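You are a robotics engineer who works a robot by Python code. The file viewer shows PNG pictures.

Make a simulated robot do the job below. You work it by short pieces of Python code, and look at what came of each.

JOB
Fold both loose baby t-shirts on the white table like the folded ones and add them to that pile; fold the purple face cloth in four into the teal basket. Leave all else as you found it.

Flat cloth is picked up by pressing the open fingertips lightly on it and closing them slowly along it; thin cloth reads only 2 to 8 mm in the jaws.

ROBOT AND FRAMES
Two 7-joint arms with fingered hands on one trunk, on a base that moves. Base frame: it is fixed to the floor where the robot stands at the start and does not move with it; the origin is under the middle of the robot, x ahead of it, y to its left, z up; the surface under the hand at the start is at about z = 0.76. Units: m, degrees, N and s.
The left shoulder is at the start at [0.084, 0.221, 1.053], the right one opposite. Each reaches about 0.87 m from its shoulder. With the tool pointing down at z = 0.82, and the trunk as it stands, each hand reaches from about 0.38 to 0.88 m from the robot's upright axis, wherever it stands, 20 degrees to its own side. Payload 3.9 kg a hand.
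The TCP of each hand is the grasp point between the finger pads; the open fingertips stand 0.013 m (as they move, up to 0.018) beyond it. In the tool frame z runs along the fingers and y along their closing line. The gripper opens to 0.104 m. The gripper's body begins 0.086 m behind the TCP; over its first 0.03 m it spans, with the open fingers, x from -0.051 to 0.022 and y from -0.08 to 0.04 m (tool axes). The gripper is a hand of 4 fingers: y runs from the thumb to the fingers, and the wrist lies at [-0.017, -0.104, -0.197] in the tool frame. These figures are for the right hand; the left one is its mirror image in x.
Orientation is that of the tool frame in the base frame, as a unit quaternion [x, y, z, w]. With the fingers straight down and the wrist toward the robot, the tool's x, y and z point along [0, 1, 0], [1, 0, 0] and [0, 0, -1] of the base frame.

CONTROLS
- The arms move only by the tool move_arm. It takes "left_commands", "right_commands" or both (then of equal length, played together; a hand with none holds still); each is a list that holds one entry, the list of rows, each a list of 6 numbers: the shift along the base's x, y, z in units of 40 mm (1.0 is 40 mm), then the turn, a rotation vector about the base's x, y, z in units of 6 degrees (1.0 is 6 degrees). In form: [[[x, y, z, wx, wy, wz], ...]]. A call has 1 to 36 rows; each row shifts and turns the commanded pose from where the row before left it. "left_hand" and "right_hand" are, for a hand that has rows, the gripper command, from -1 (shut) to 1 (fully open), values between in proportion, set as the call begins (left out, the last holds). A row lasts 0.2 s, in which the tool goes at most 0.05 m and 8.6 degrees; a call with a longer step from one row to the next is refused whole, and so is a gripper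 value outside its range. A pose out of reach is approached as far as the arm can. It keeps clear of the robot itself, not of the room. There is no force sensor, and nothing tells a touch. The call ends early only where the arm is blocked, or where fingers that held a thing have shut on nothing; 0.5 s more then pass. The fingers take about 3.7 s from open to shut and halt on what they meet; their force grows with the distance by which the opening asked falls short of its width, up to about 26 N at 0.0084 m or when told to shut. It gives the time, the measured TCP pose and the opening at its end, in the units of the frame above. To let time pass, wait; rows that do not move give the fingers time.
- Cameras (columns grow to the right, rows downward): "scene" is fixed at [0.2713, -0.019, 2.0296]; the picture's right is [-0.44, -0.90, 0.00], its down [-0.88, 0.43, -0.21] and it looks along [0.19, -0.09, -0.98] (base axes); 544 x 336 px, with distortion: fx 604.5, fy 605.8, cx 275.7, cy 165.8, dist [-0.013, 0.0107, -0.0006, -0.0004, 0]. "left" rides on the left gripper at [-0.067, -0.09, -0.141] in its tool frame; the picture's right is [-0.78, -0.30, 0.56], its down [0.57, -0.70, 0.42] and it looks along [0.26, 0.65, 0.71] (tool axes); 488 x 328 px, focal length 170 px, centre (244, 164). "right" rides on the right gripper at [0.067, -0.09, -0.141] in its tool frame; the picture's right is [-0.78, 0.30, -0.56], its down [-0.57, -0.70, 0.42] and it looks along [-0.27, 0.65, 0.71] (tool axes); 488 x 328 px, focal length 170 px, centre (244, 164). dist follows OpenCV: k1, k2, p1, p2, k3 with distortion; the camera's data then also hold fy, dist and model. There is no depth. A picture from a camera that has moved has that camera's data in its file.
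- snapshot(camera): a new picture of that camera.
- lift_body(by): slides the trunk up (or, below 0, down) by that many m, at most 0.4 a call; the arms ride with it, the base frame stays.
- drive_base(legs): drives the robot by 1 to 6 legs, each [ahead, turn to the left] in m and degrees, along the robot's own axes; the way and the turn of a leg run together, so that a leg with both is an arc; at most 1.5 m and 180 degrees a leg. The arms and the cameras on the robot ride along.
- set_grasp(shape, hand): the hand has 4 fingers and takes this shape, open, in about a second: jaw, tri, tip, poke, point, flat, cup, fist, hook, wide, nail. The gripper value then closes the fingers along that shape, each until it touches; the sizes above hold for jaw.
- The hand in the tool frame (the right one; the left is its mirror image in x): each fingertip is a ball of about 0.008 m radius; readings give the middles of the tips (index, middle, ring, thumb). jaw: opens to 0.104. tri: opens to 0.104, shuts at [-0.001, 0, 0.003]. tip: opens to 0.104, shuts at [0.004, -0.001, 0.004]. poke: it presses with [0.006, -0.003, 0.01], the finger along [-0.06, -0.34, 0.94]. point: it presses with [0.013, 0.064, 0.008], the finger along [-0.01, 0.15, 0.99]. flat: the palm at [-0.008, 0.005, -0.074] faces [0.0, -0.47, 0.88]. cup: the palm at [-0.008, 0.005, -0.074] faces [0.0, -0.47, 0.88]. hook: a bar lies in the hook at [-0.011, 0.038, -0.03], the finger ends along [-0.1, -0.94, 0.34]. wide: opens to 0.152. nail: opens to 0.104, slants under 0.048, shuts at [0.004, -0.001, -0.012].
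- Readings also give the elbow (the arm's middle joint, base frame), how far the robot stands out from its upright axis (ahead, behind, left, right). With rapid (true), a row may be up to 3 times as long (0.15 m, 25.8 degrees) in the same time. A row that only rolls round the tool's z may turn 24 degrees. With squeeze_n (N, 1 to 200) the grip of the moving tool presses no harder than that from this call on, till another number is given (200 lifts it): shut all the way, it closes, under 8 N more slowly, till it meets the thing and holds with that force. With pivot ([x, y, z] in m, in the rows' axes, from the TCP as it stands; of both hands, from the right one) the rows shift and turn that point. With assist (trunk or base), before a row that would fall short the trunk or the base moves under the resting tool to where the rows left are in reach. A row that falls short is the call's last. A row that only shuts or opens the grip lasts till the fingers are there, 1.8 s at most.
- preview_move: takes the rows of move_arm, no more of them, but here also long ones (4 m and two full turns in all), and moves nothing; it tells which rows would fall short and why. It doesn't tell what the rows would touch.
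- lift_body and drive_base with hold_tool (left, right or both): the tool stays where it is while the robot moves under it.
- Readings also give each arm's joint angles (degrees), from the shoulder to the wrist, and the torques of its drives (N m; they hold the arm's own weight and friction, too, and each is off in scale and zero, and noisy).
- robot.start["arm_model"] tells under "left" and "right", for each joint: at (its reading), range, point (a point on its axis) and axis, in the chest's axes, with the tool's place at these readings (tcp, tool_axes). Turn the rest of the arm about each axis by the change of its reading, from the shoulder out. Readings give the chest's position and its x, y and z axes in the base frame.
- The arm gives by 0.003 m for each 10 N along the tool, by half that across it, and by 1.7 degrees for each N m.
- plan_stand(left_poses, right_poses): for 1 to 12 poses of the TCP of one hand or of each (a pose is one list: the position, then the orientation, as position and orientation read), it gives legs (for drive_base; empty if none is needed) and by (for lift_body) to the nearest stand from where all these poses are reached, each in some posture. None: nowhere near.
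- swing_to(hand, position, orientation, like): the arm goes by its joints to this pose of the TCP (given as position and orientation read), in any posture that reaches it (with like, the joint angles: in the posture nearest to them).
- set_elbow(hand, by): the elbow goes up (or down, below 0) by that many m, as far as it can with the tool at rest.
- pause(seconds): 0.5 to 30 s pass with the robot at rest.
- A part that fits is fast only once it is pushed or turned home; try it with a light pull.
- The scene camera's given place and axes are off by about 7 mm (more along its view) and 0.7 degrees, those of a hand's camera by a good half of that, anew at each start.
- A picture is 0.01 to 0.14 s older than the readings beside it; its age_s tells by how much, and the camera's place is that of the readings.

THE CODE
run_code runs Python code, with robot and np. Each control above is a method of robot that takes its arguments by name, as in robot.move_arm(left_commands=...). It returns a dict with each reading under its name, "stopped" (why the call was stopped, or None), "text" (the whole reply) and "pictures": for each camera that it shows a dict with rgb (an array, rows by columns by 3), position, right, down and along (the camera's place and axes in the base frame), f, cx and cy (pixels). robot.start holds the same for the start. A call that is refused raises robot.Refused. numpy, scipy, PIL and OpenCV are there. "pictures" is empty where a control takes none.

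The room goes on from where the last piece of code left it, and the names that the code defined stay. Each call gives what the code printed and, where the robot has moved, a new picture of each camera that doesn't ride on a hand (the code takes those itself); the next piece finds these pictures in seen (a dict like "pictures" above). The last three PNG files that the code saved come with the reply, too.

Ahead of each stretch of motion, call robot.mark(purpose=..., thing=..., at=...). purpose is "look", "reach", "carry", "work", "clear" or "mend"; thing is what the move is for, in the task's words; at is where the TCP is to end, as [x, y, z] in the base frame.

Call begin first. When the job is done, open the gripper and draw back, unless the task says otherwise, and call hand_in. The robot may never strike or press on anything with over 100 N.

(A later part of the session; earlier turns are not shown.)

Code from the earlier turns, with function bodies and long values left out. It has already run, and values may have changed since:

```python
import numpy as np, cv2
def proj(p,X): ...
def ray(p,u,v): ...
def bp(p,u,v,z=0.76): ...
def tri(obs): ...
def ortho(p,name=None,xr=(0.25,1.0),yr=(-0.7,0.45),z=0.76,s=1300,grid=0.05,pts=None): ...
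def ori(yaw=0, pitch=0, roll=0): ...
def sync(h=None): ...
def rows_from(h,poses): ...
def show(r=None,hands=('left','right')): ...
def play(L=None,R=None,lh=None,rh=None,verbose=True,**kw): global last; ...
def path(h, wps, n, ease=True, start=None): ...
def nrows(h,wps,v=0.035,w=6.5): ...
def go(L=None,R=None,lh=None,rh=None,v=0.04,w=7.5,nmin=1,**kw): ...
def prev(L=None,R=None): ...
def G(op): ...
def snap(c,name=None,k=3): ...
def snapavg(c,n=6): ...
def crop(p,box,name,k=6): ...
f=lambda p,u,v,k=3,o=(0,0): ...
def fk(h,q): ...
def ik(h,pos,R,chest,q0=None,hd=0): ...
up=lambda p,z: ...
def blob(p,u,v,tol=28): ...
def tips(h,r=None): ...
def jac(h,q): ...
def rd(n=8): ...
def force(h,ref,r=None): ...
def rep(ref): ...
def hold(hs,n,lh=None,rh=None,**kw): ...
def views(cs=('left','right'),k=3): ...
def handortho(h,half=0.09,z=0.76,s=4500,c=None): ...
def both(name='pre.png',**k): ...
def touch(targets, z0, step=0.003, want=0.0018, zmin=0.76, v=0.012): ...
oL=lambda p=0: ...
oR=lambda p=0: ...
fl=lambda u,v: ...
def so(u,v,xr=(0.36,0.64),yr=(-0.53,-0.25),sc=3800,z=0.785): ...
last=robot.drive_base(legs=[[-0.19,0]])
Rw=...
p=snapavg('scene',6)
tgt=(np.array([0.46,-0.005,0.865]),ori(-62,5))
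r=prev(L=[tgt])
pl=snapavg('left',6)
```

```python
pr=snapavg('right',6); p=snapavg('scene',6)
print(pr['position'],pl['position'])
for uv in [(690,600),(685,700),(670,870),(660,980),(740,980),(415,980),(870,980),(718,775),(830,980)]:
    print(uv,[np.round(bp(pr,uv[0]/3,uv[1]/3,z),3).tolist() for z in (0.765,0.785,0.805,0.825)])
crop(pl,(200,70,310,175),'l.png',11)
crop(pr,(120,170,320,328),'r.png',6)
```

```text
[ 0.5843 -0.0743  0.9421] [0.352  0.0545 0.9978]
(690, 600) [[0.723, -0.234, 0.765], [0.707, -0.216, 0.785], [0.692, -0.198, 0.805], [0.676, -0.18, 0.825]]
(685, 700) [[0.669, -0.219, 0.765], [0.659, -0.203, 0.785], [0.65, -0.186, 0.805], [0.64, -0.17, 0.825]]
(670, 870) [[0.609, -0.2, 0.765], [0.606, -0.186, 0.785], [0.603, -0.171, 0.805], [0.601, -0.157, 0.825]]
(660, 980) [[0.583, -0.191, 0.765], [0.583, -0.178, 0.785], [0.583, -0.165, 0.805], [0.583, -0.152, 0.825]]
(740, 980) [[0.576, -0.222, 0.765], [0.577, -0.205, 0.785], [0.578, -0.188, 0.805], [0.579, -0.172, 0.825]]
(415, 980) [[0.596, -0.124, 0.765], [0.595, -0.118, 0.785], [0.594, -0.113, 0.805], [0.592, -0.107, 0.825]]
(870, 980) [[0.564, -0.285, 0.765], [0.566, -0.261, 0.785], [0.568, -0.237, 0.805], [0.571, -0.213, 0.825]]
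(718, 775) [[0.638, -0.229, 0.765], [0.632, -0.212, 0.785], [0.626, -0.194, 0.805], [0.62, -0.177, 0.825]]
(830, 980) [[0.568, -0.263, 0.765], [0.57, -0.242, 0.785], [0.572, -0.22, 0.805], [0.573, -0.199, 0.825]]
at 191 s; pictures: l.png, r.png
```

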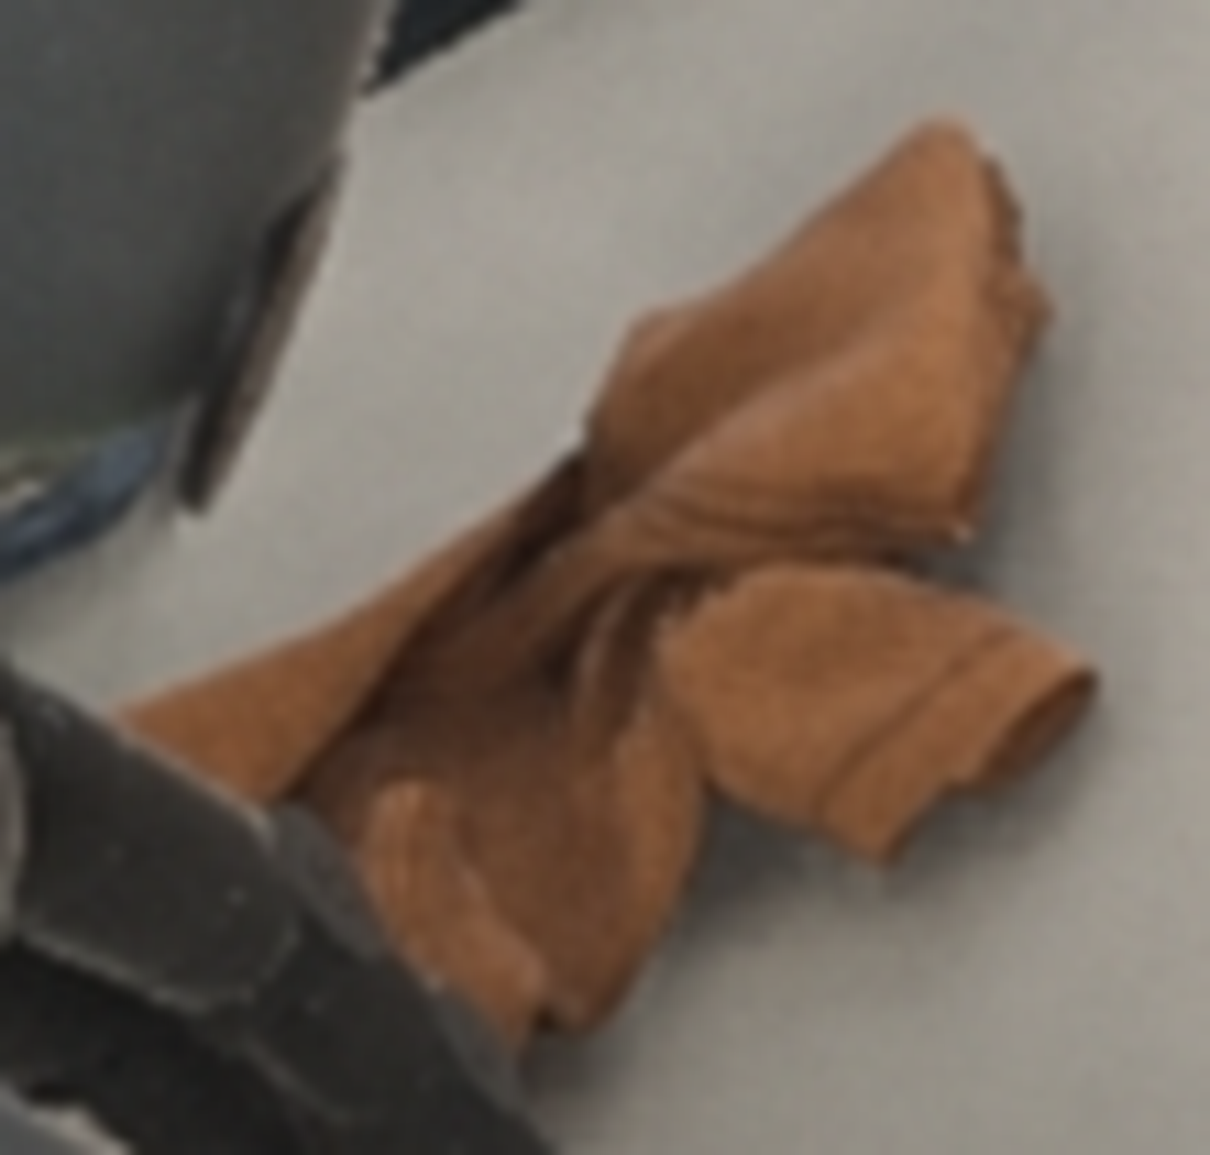

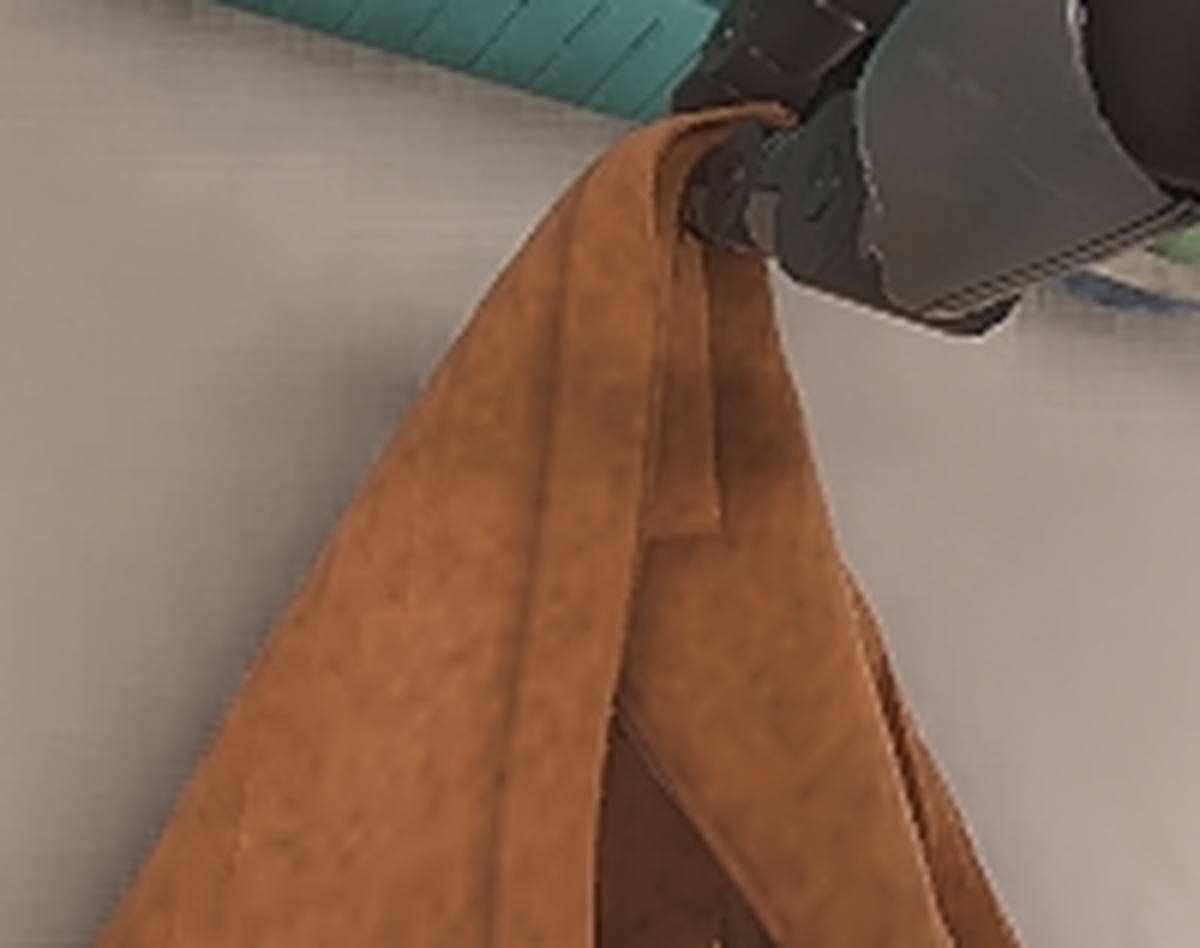

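```python
tgt=(np.array([0.645,-0.245,0.83]),ori(28,10))
r=prev(R=[tgt])
if 'every row is in reach' in r['text']:
    robot.mark(purpose='work',thing='orange baby t-shirt',at=[0.645,-0.245,0.83])
    go(R=[tgt])
    p=snapavg('scene',6)
    ortho(p,'o.png',xr=(0.38,0.72),yr=(-0.36,0.0),z=0.77,s=3000)
    views(['left','right'])
```

```text
every row is in reach
right fingertips at the last pose, as now bent (base frame): [[0.647, -0.236, 0.827], [0.648, -0.255, 0.827], [0.658, -0.271, 0.831], [0.639, -0.25, 0.826]]
t 193.7 stopped None
  right [ 0.6417 -0.244   0.8297] err mm [-3.3  1.  -0.3] deg [-0.1  0.   0.2] open 0.0 q [73.4, 22.9, -146.6, 17.8, 41.6, 32.9, 97.9] tq [23.12, 7.13, 2.53, -8.87, 1.39, -0.15, -0.02] elb [0.197, -0.285, 1.1131]
at 194 s; pictures: scene, o.png, left.png, right.png
```

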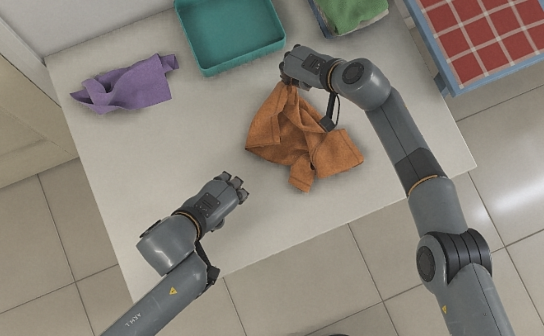

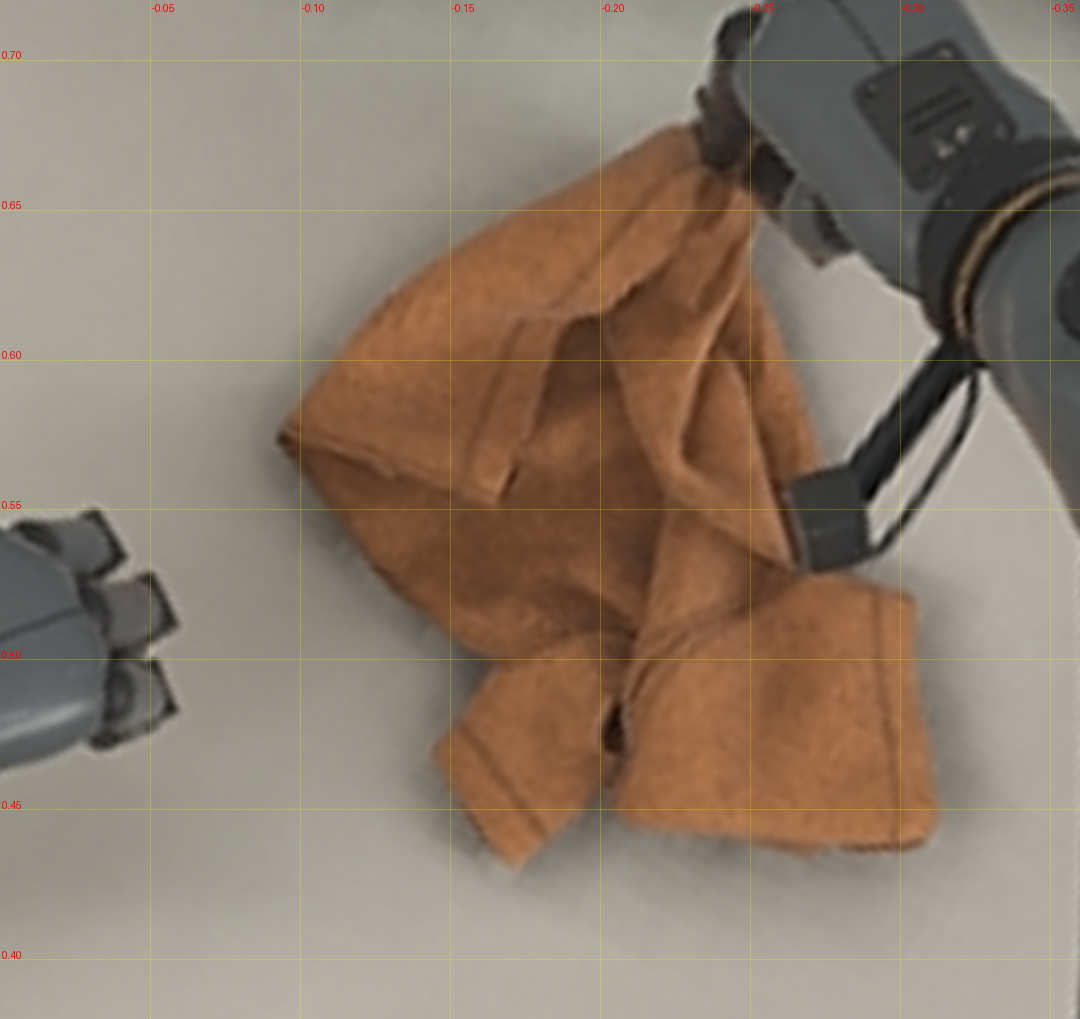

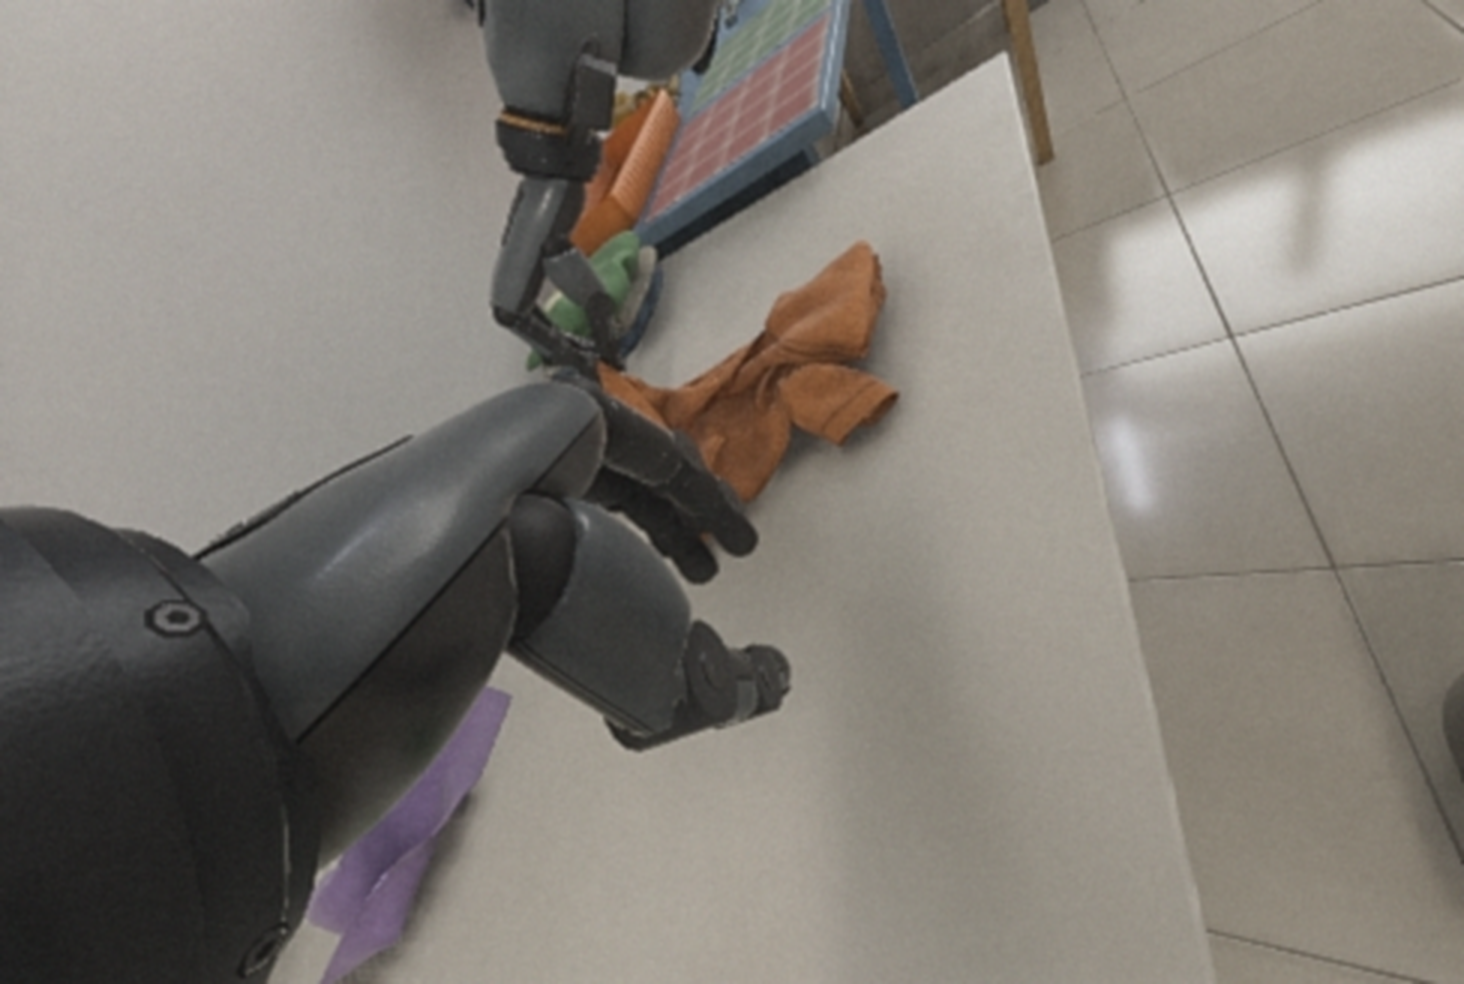

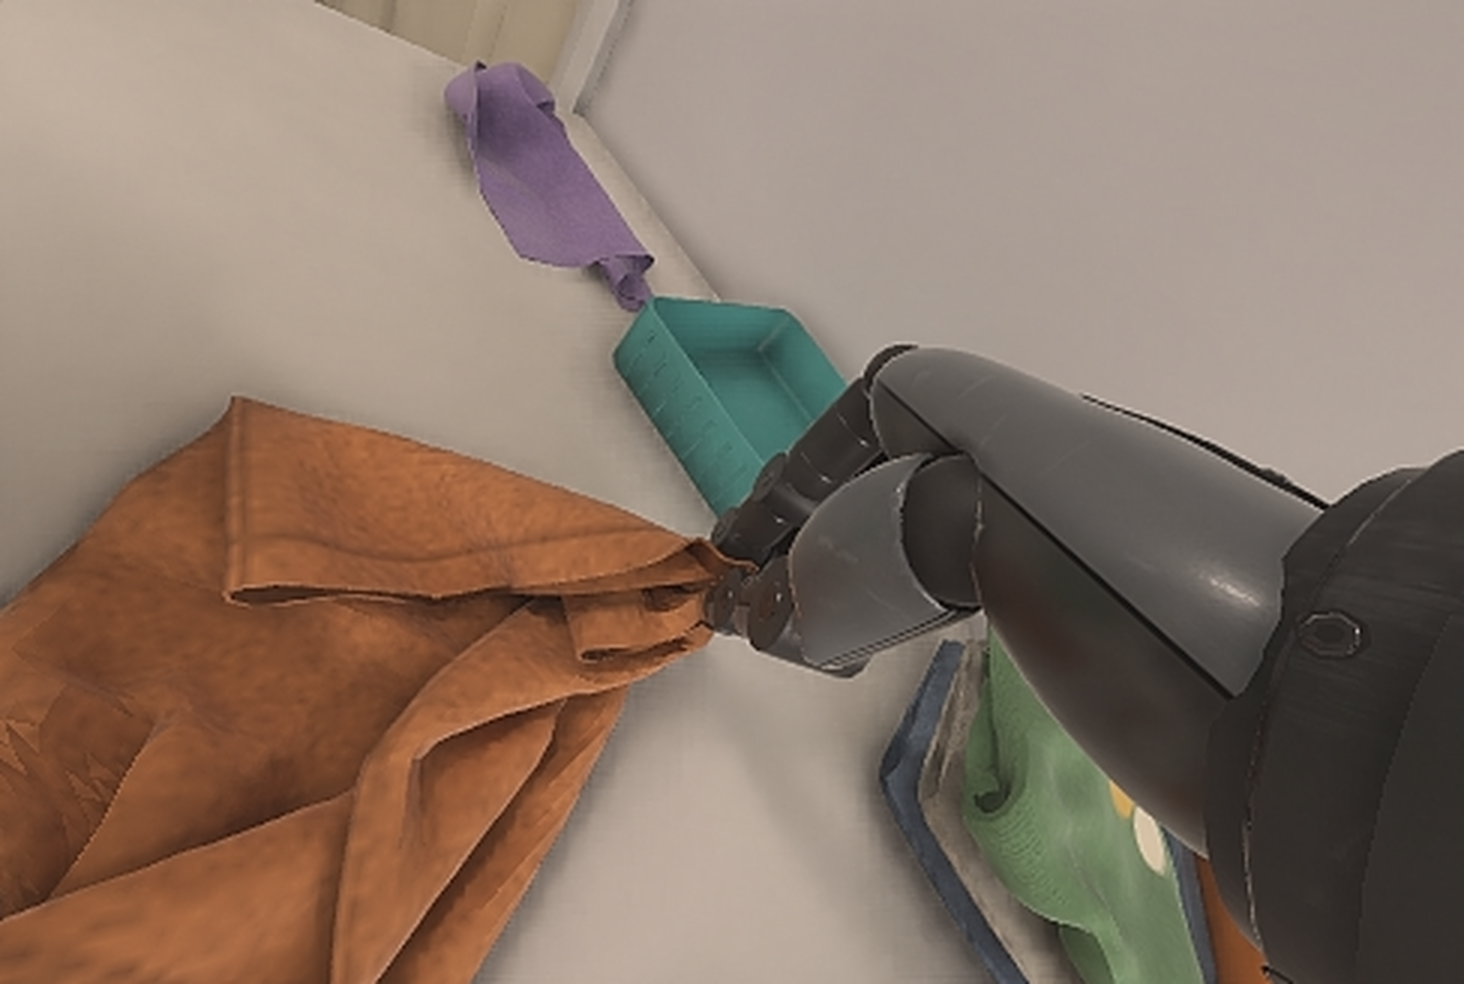

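```python
pr=snapavg('right',6); pl=snapavg('left',6); p=snapavg('scene',6)
crop(pr,(160,160,270,240),'r.png',13)
crop(p,(235,70,335,170),'s.png',11)
ortho(pr,'or.png',xr=(0.48,0.70),yr=(-0.30,-0.06),z=0.772,s=4500)
print(pr['position'])
for uv in [(228,597),(235,397),(582,660),(565,598),(440,597),(700,540)]:
    print(uv,[np.round(bp(pr,uv[0]/3,uv[1]/3,z),3).tolist() for z in (0.765,0.775,0.785,0.805)])
```

```text
[ 0.51   -0.2377  0.9536]
(228, 597) [[0.54, -0.159, 0.765], [0.539, -0.163, 0.775], [0.537, -0.167, 0.785], [0.534, -0.176, 0.805]]
(235, 397) [[0.566, -0.089, 0.765], [0.563, -0.097, 0.775], [0.56, -0.105, 0.785], [0.554, -0.121, 0.805]]
(582, 660) [[0.619, -0.231, 0.765], [0.614, -0.231, 0.775], [0.608, -0.232, 0.785], [0.596, -0.232, 0.805]]
(565, 598) [[0.628, -0.206, 0.765], [0.622, -0.208, 0.775], [0.616, -0.209, 0.785], [0.603, -0.213, 0.805]]
(440, 597) [[0.588, -0.184, 0.765], [0.584, -0.187, 0.775], [0.58, -0.19, 0.785], [0.571, -0.195, 0.805]]
(700, 540) [[0.715, -0.214, 0.765], [0.704, -0.215, 0.775], [0.693, -0.216, 0.785], [0.671, -0.219, 0.805]]
at 194 s; pictures: r.png, s.png, or.png
```

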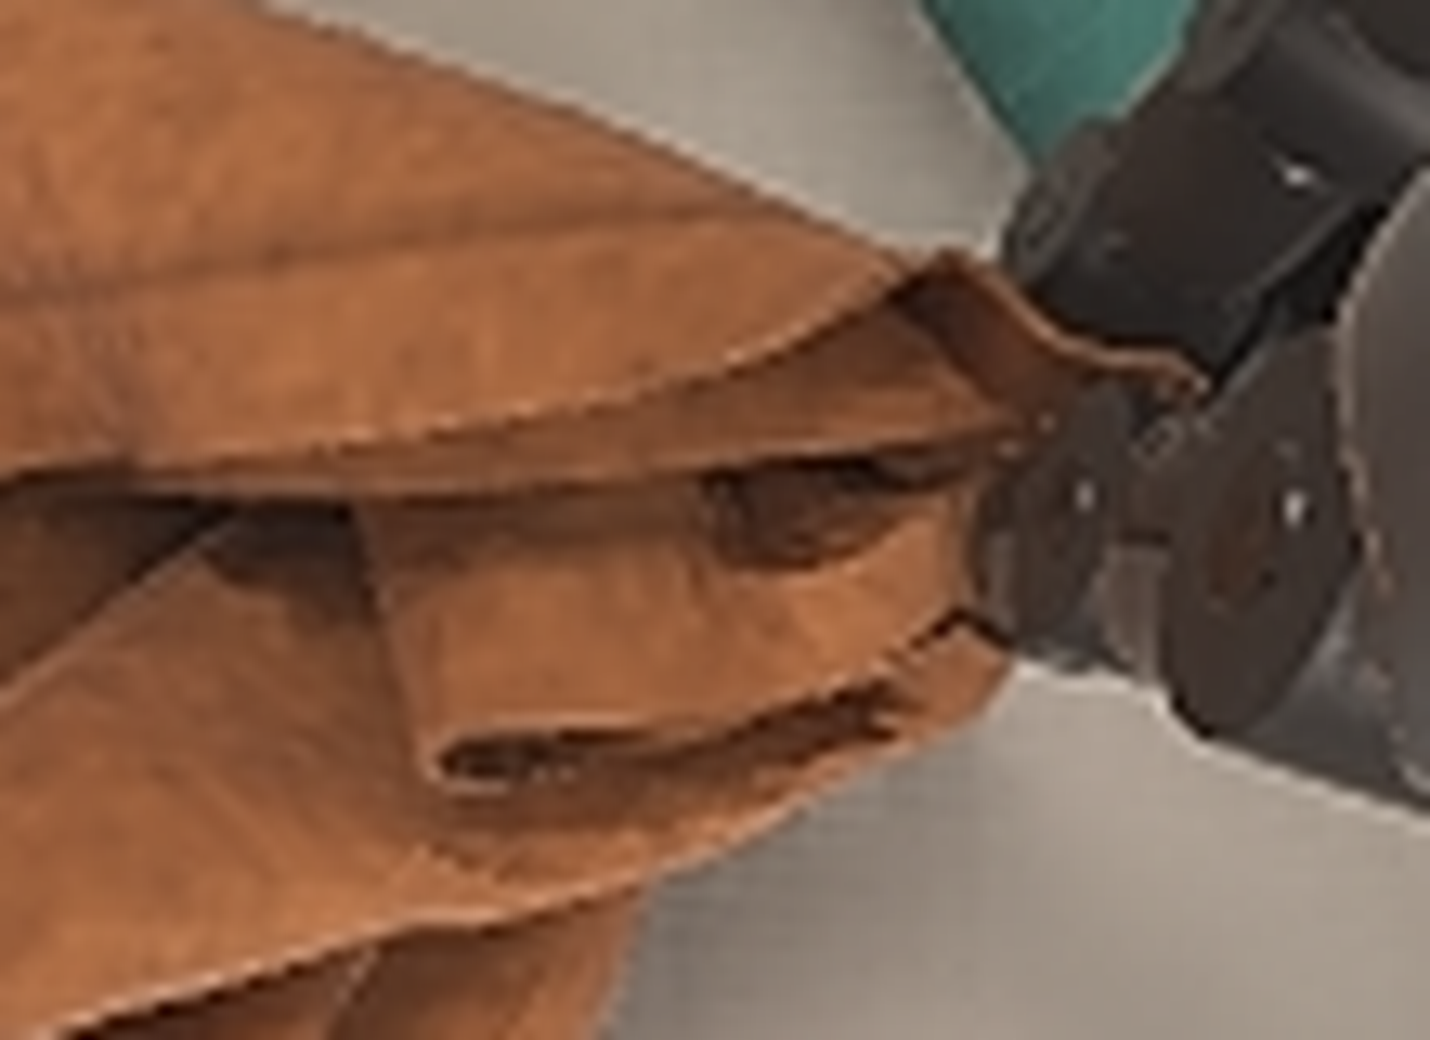

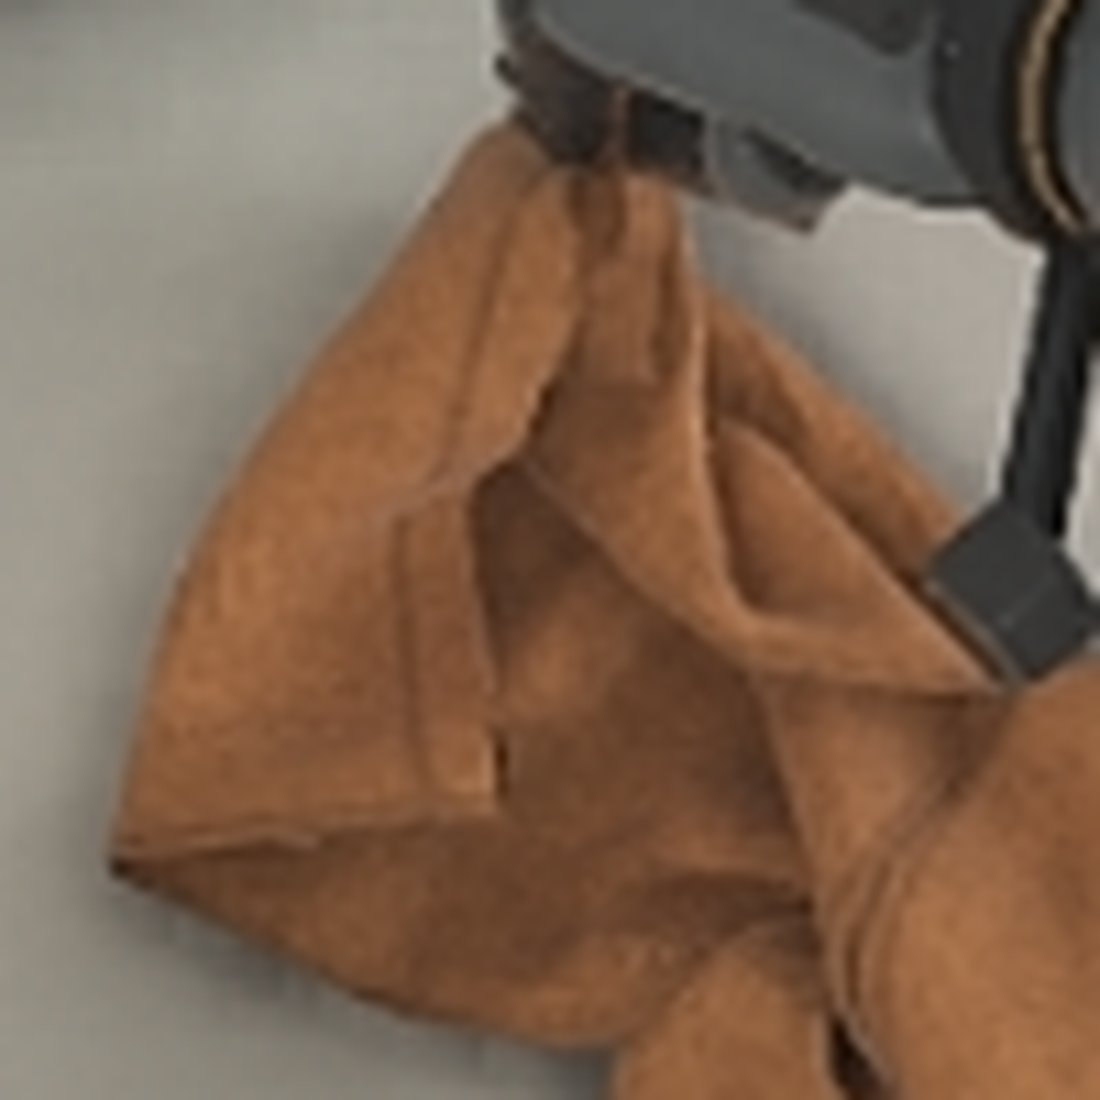

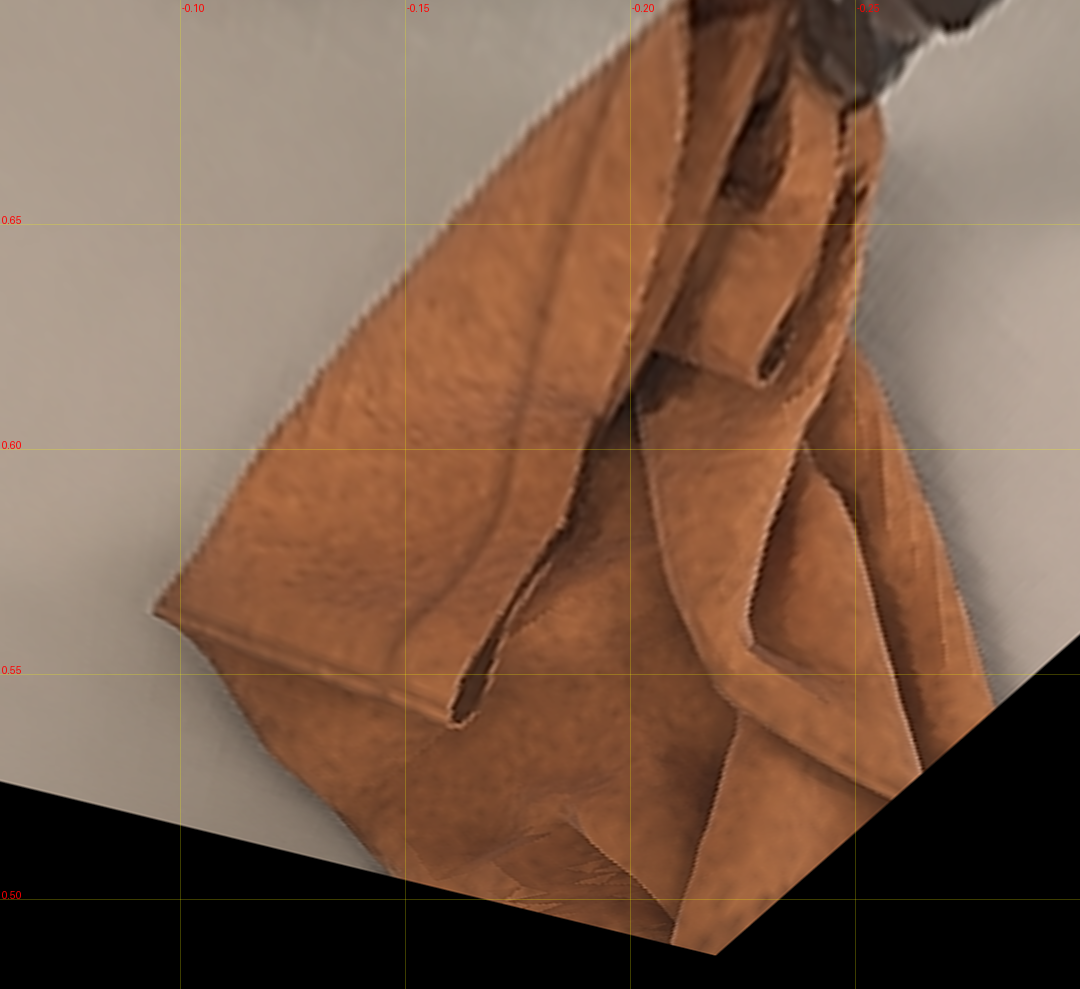

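```python
crop(pl,(205,110,285,175),'l.png',16)
sB=(235+495/11,70+812/11)
print(np.round(bp(p,*sB,0.78),4))
print(tri([f(pr,230,599),f(p,495,812,11,(235,70))]))
print('apex',tri([f(pr,235,397),f(p,112,850,11,(235,70))]))
print('A',tri([f(pr,435,780,13,(160,160)),f(p,655,380,11,(235,70))]))
print('kink',tri([f(pr,130,465,13,(160,160)),f(p,475,480,11,(235,70))]))
for z in (0.765,0.775,0.785,0.795):
    X=bp(pr,230/3,599/3,z); u=proj(pl,X); print(z,np.round(X,3),np.round((np.array(u).ravel()[:2]-[205,110])*16))
```

```text
[ 0.5482 -0.1641  0.78  ]
(array([ 0.54367081, -0.16422802,  0.77980641]), [array([ 8.7, -4.3]), array([1.5, 2.3])])
apex (array([ 0.57065021, -0.09377884,  0.77209242]), [array([ 8. , -1.4]), array([1.1, 2.7])])
A (array([ 0.61581551, -0.23081387,  0.77117546]), [array([0.9, 0.3]), array([-0.2,  0.4])])
kink (array([ 0.61479568, -0.19102651,  0.76090222]), [array([ 1.7, -0. ]), array([-0.1,  0.8])])
0.765 [ 0.54  -0.16   0.765] [746. 638.]
0.775 [ 0.539 -0.164  0.775] [718. 569.]
0.785 [ 0.537 -0.168  0.785] [690. 498.]
0.795 [ 0.536 -0.172  0.795] [660. 424.]
at 194 s; pictures: l.png
```

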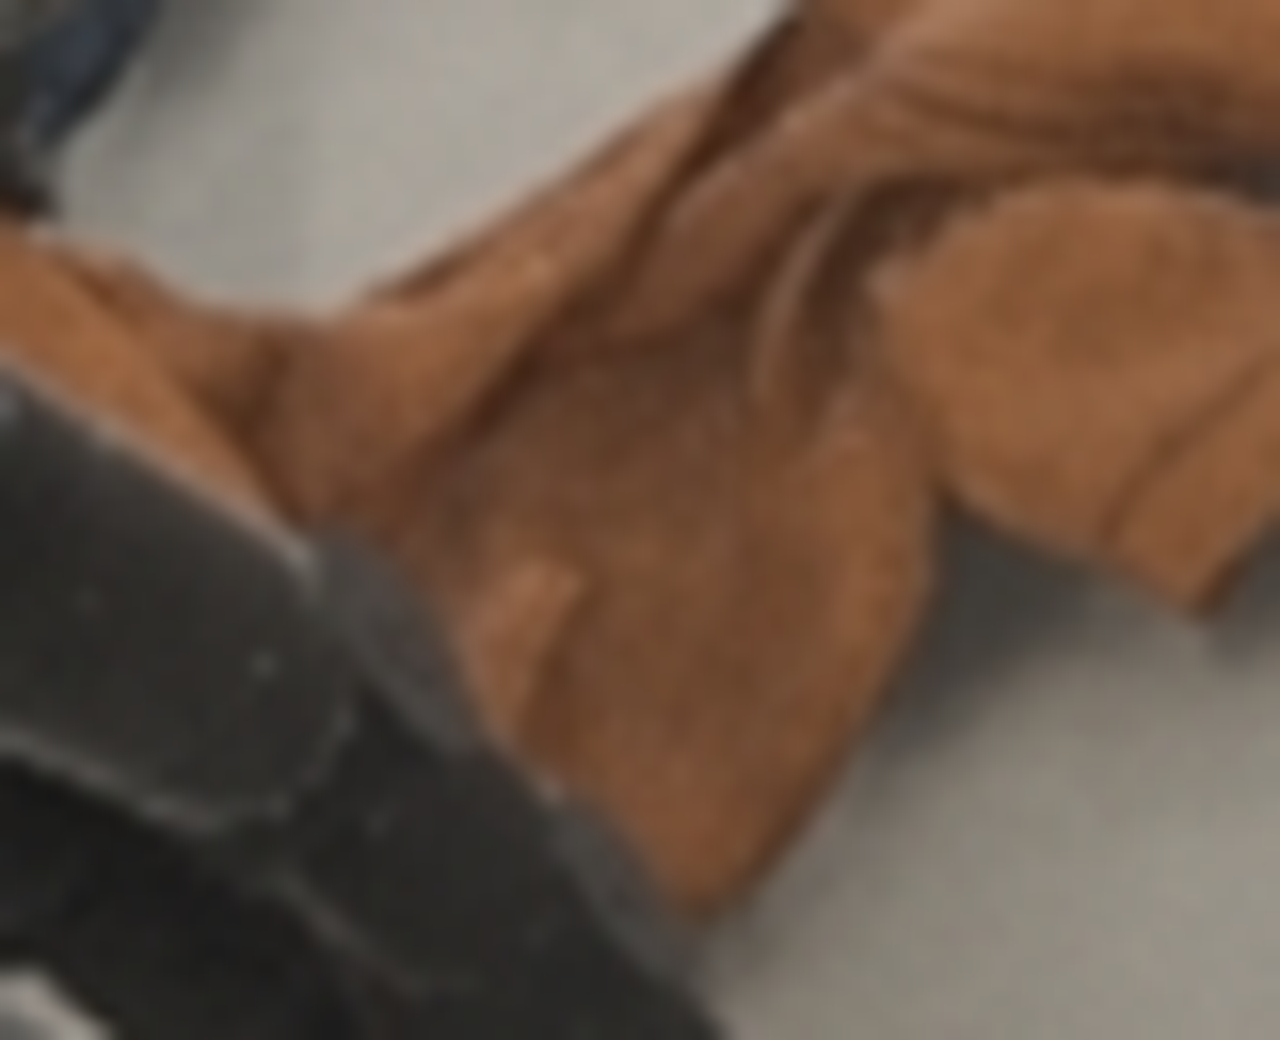

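```python
for z in (0.76,0.77,0.78,0.79,0.80):
    print(z,'R',np.round(bp(pr,230/3,599/3,z),4),'S',np.round(bp(p,*sB,z),4),'L',np.round(bp(pl,205+578/16,110+575/16,z),4))
print(tri([f(pl,578,575,16,(205,110)),f(p,495,812,11,(235,70))]))
print(tri([f(pl,578,575,16,(205,110)),f(pr,230,599)]))
# reference: purple corner and basket corner
for z in (0.76,):
    print('purple R',np.round(bp(pr,522/3,258/3,z),4),'L',np.round(bp(pl,512/3,697/3,z),4),'S',np.round(bp(p,171.5,98.5,z),4))
print(last['right']['position'] if 'right' in last else last.keys())
```

```text
0.76 R [ 0.5411 -0.1575  0.76  ] S [ 0.5526 -0.1664  0.76  ] L [ 0.578  -0.1861  0.76  ]
0.77 R [ 0.5395 -0.1617  0.77  ] S [ 0.5504 -0.1653  0.77  ] L [ 0.5685 -0.1759  0.77  ]
0.78 R [ 0.5379 -0.1658  0.78  ] S [ 0.5482 -0.1641  0.78  ] L [ 0.5589 -0.1658  0.78  ]
0.79 R [ 0.5363 -0.17    0.79  ] S [ 0.546 -0.163  0.79 ] L [ 0.5494 -0.1557  0.79  ]
0.8 R [ 0.5347 -0.1741  0.8   ] S [ 0.5437 -0.1618  0.8   ] L [ 0.5399 -0.1455  0.8   ]
(array([ 0.55008496, -0.16085668,  0.78819422]), [array([ 1.1, -0.9]), array([-1.3, -0.6])])
(array([ 0.5447069 , -0.16264632,  0.78599435]), [array([ 3.9, -1.7]), array([ 9.8, -9.7])])
purple R [0.7387 0.0019 0.76  ] L [0.7478 0.014  0.76  ] S [0.7491 0.0031 0.76  ]
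dict_keys(['stopped', 'text', 'time_s', 'left_position', 'left_orientation', 'left_opening', 'left_shape', 'left_fingertips', 'left_joint angles', 'left_joint torques', 'left_elbow', 'right_position', 'right_orientation', 'right_opening', 'right_shape', 'right_fingertips', 'right_joint angles', 'right_joint torques', 'right_elbow', "right joints allow a turn about the tool's z of", 'trunk travel left (down, up)', 'robot x, y, heading', 'stands out', 'chest position', 'chest axes', 'pictures'])
at 194 s; pictures: none, as the robot has not moved
```

```python
oB=ori(-15,38)
W=[(np.array([0.50,-0.09,0.85]),ori(-32,26)),(np.array([0.548,-0.141,0.812]),oB)]
r=prev(L=W+[(np.array([0.586,-0.152,0.794]),oB)])
if 'every row is in reach' in r['text']:
    robot.mark(purpose='reach',thing='orange baby t-shirt',at=[0.586,-0.152,0.794])
    go(L=W,lh=G(0.05))
    print(tips('left'))
    views(['left','right'])
    p=snapavg('scene',4)
    ortho(p,'o.png',xr=(0.38,0.72),yr=(-0.36,0.0),z=0.78,s=3000)
```

```text
every row is in reach
left fingertips at the last pose, as now bent (base frame): [[0.604, -0.167, 0.807], [0.609, -0.147, 0.807], [0.612, -0.126, 0.81], [0.567, -0.147, 0.776]]
t 196.3 stopped None
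  left [ 0.5474 -0.1413  0.8125] err mm [-0.6 -0.3  0.5] deg [-0.  -0.1 -0.2] open 0.0491 q [36.5, 4.7, -54.9, 52.9, -54.9, -36.6, 100.4] tq [13.94, -2.27, 3.27, 5.1, -0.54, -0.14, -0.09] elb [0.1411, 0.187, 0.9739]
[[ 0.57244879 -0.15858132  0.82887846]
 [ 0.57829018 -0.13809637  0.82984543]
 [ 0.58128423 -0.11745889  0.83307501]
 [ 0.52310464 -0.13469016  0.78999277]]
at 196 s; pictures: scene, left.png, right.png, o.png
```

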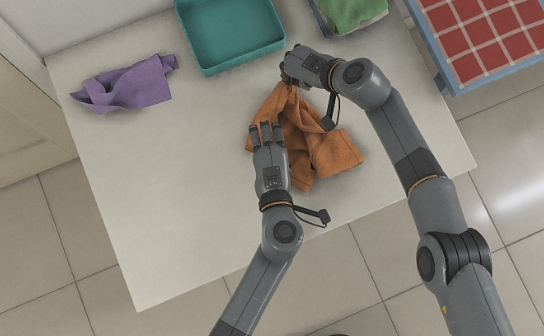

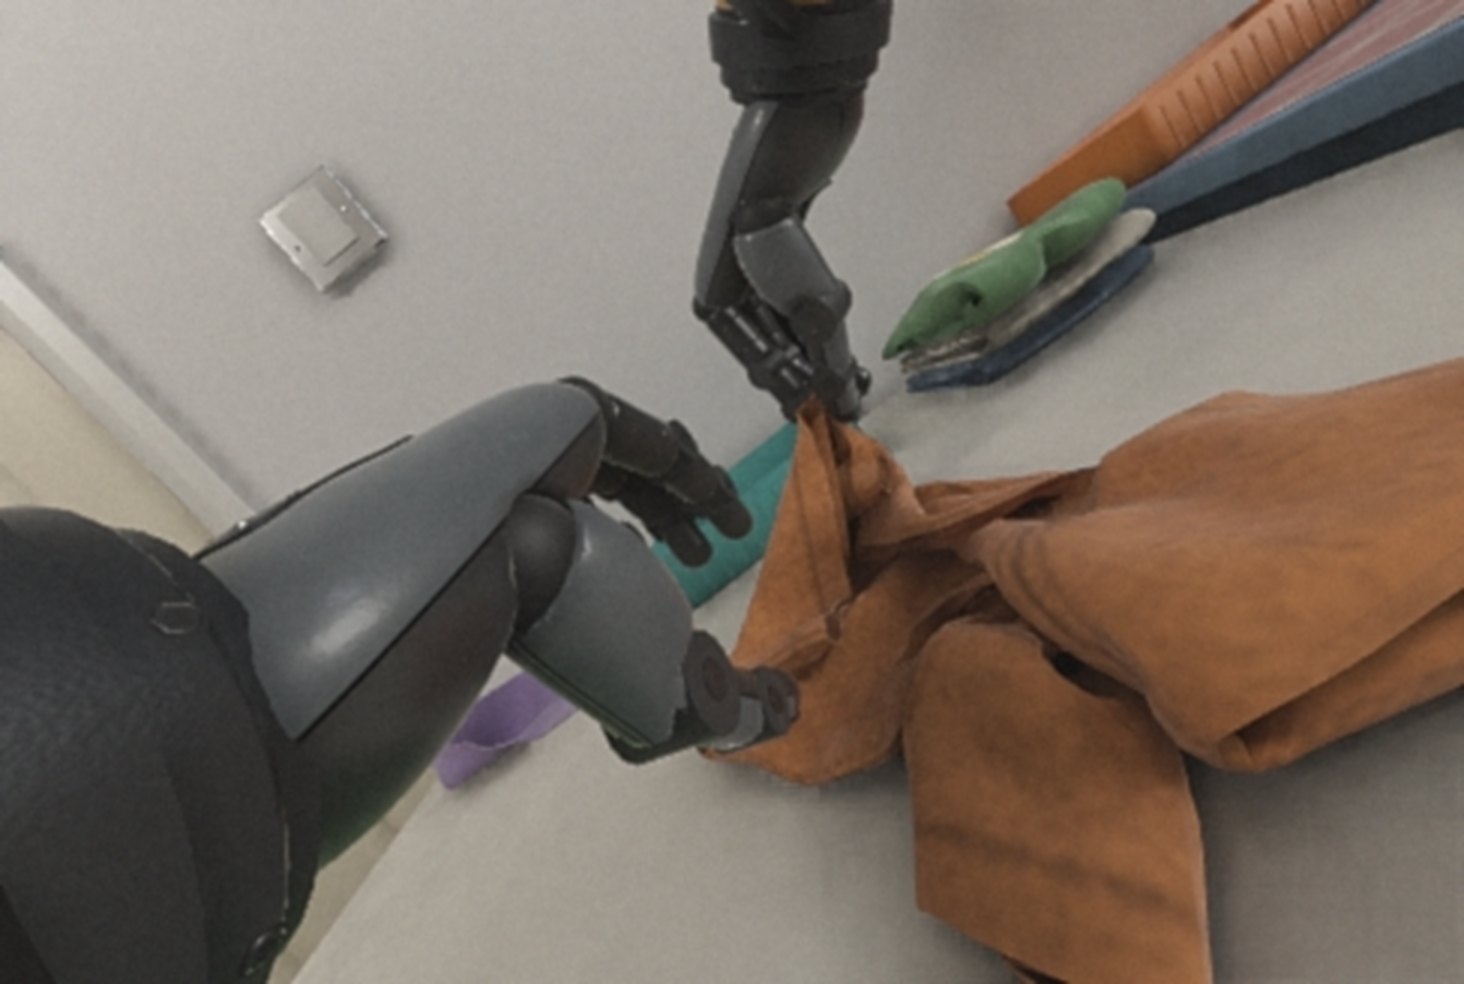

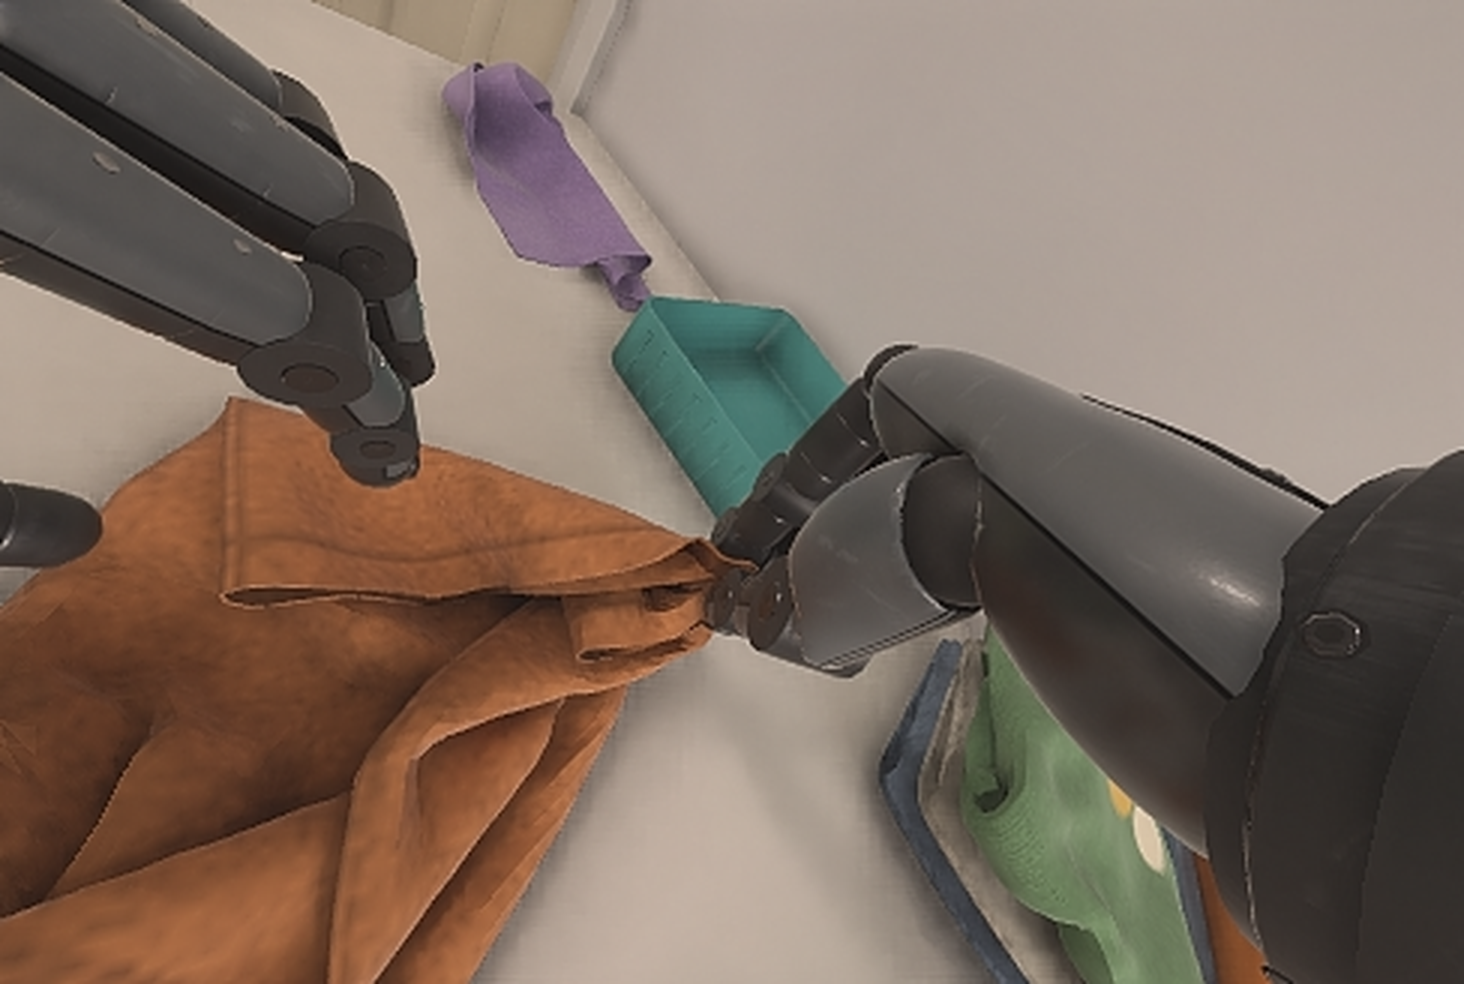

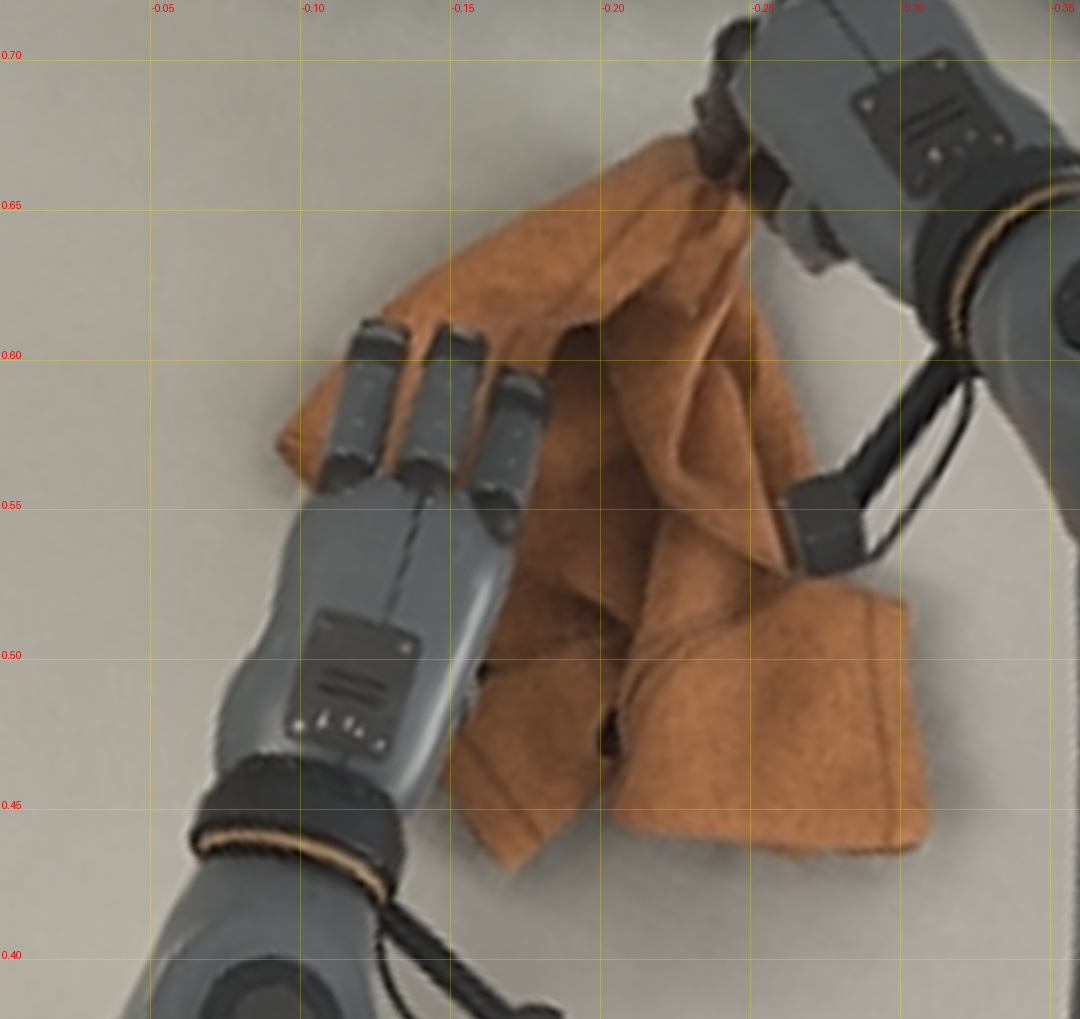

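```python
pl0=pl
pl=snapavg('left',8); pr=snapavg('right',6)
crop(pl,(225,170,315,270),'l.png',11)
T=tips('left')
print('thumb in right pic',np.array(proj(pr,T[3])).ravel()[:2]*3,' index',np.array(proj(pr,T[0])).ravel()[:2]*3)
print(tri([f(pl,835,632),f(pl0,578,575,16,(205,110))]))
print(tri([f(pl,835,632),f(pr,228,599)]))
print(tri([f(pl,835,632),f(p,495,812,11,(235,70))]))
```

```text
thumb in right pic [ 83.09090798 501.23132211]  index [393.47970523 441.44782553]
(array([ 0.55523872, -0.16237454,  0.77908923]), [array([-1.4, -4.6]), array([1.8, 1.5])])
(array([ 0.53838183, -0.163068  ,  0.78138375]), [array([ 2.5, -0.5]), array([-0.5, -3.2])])
(array([ 0.5499653 , -0.16226439,  0.77687198]), [array([ 1.1, -1.2]), array([-0.7,  0.4])])
at 196 s; pictures: l.png
```

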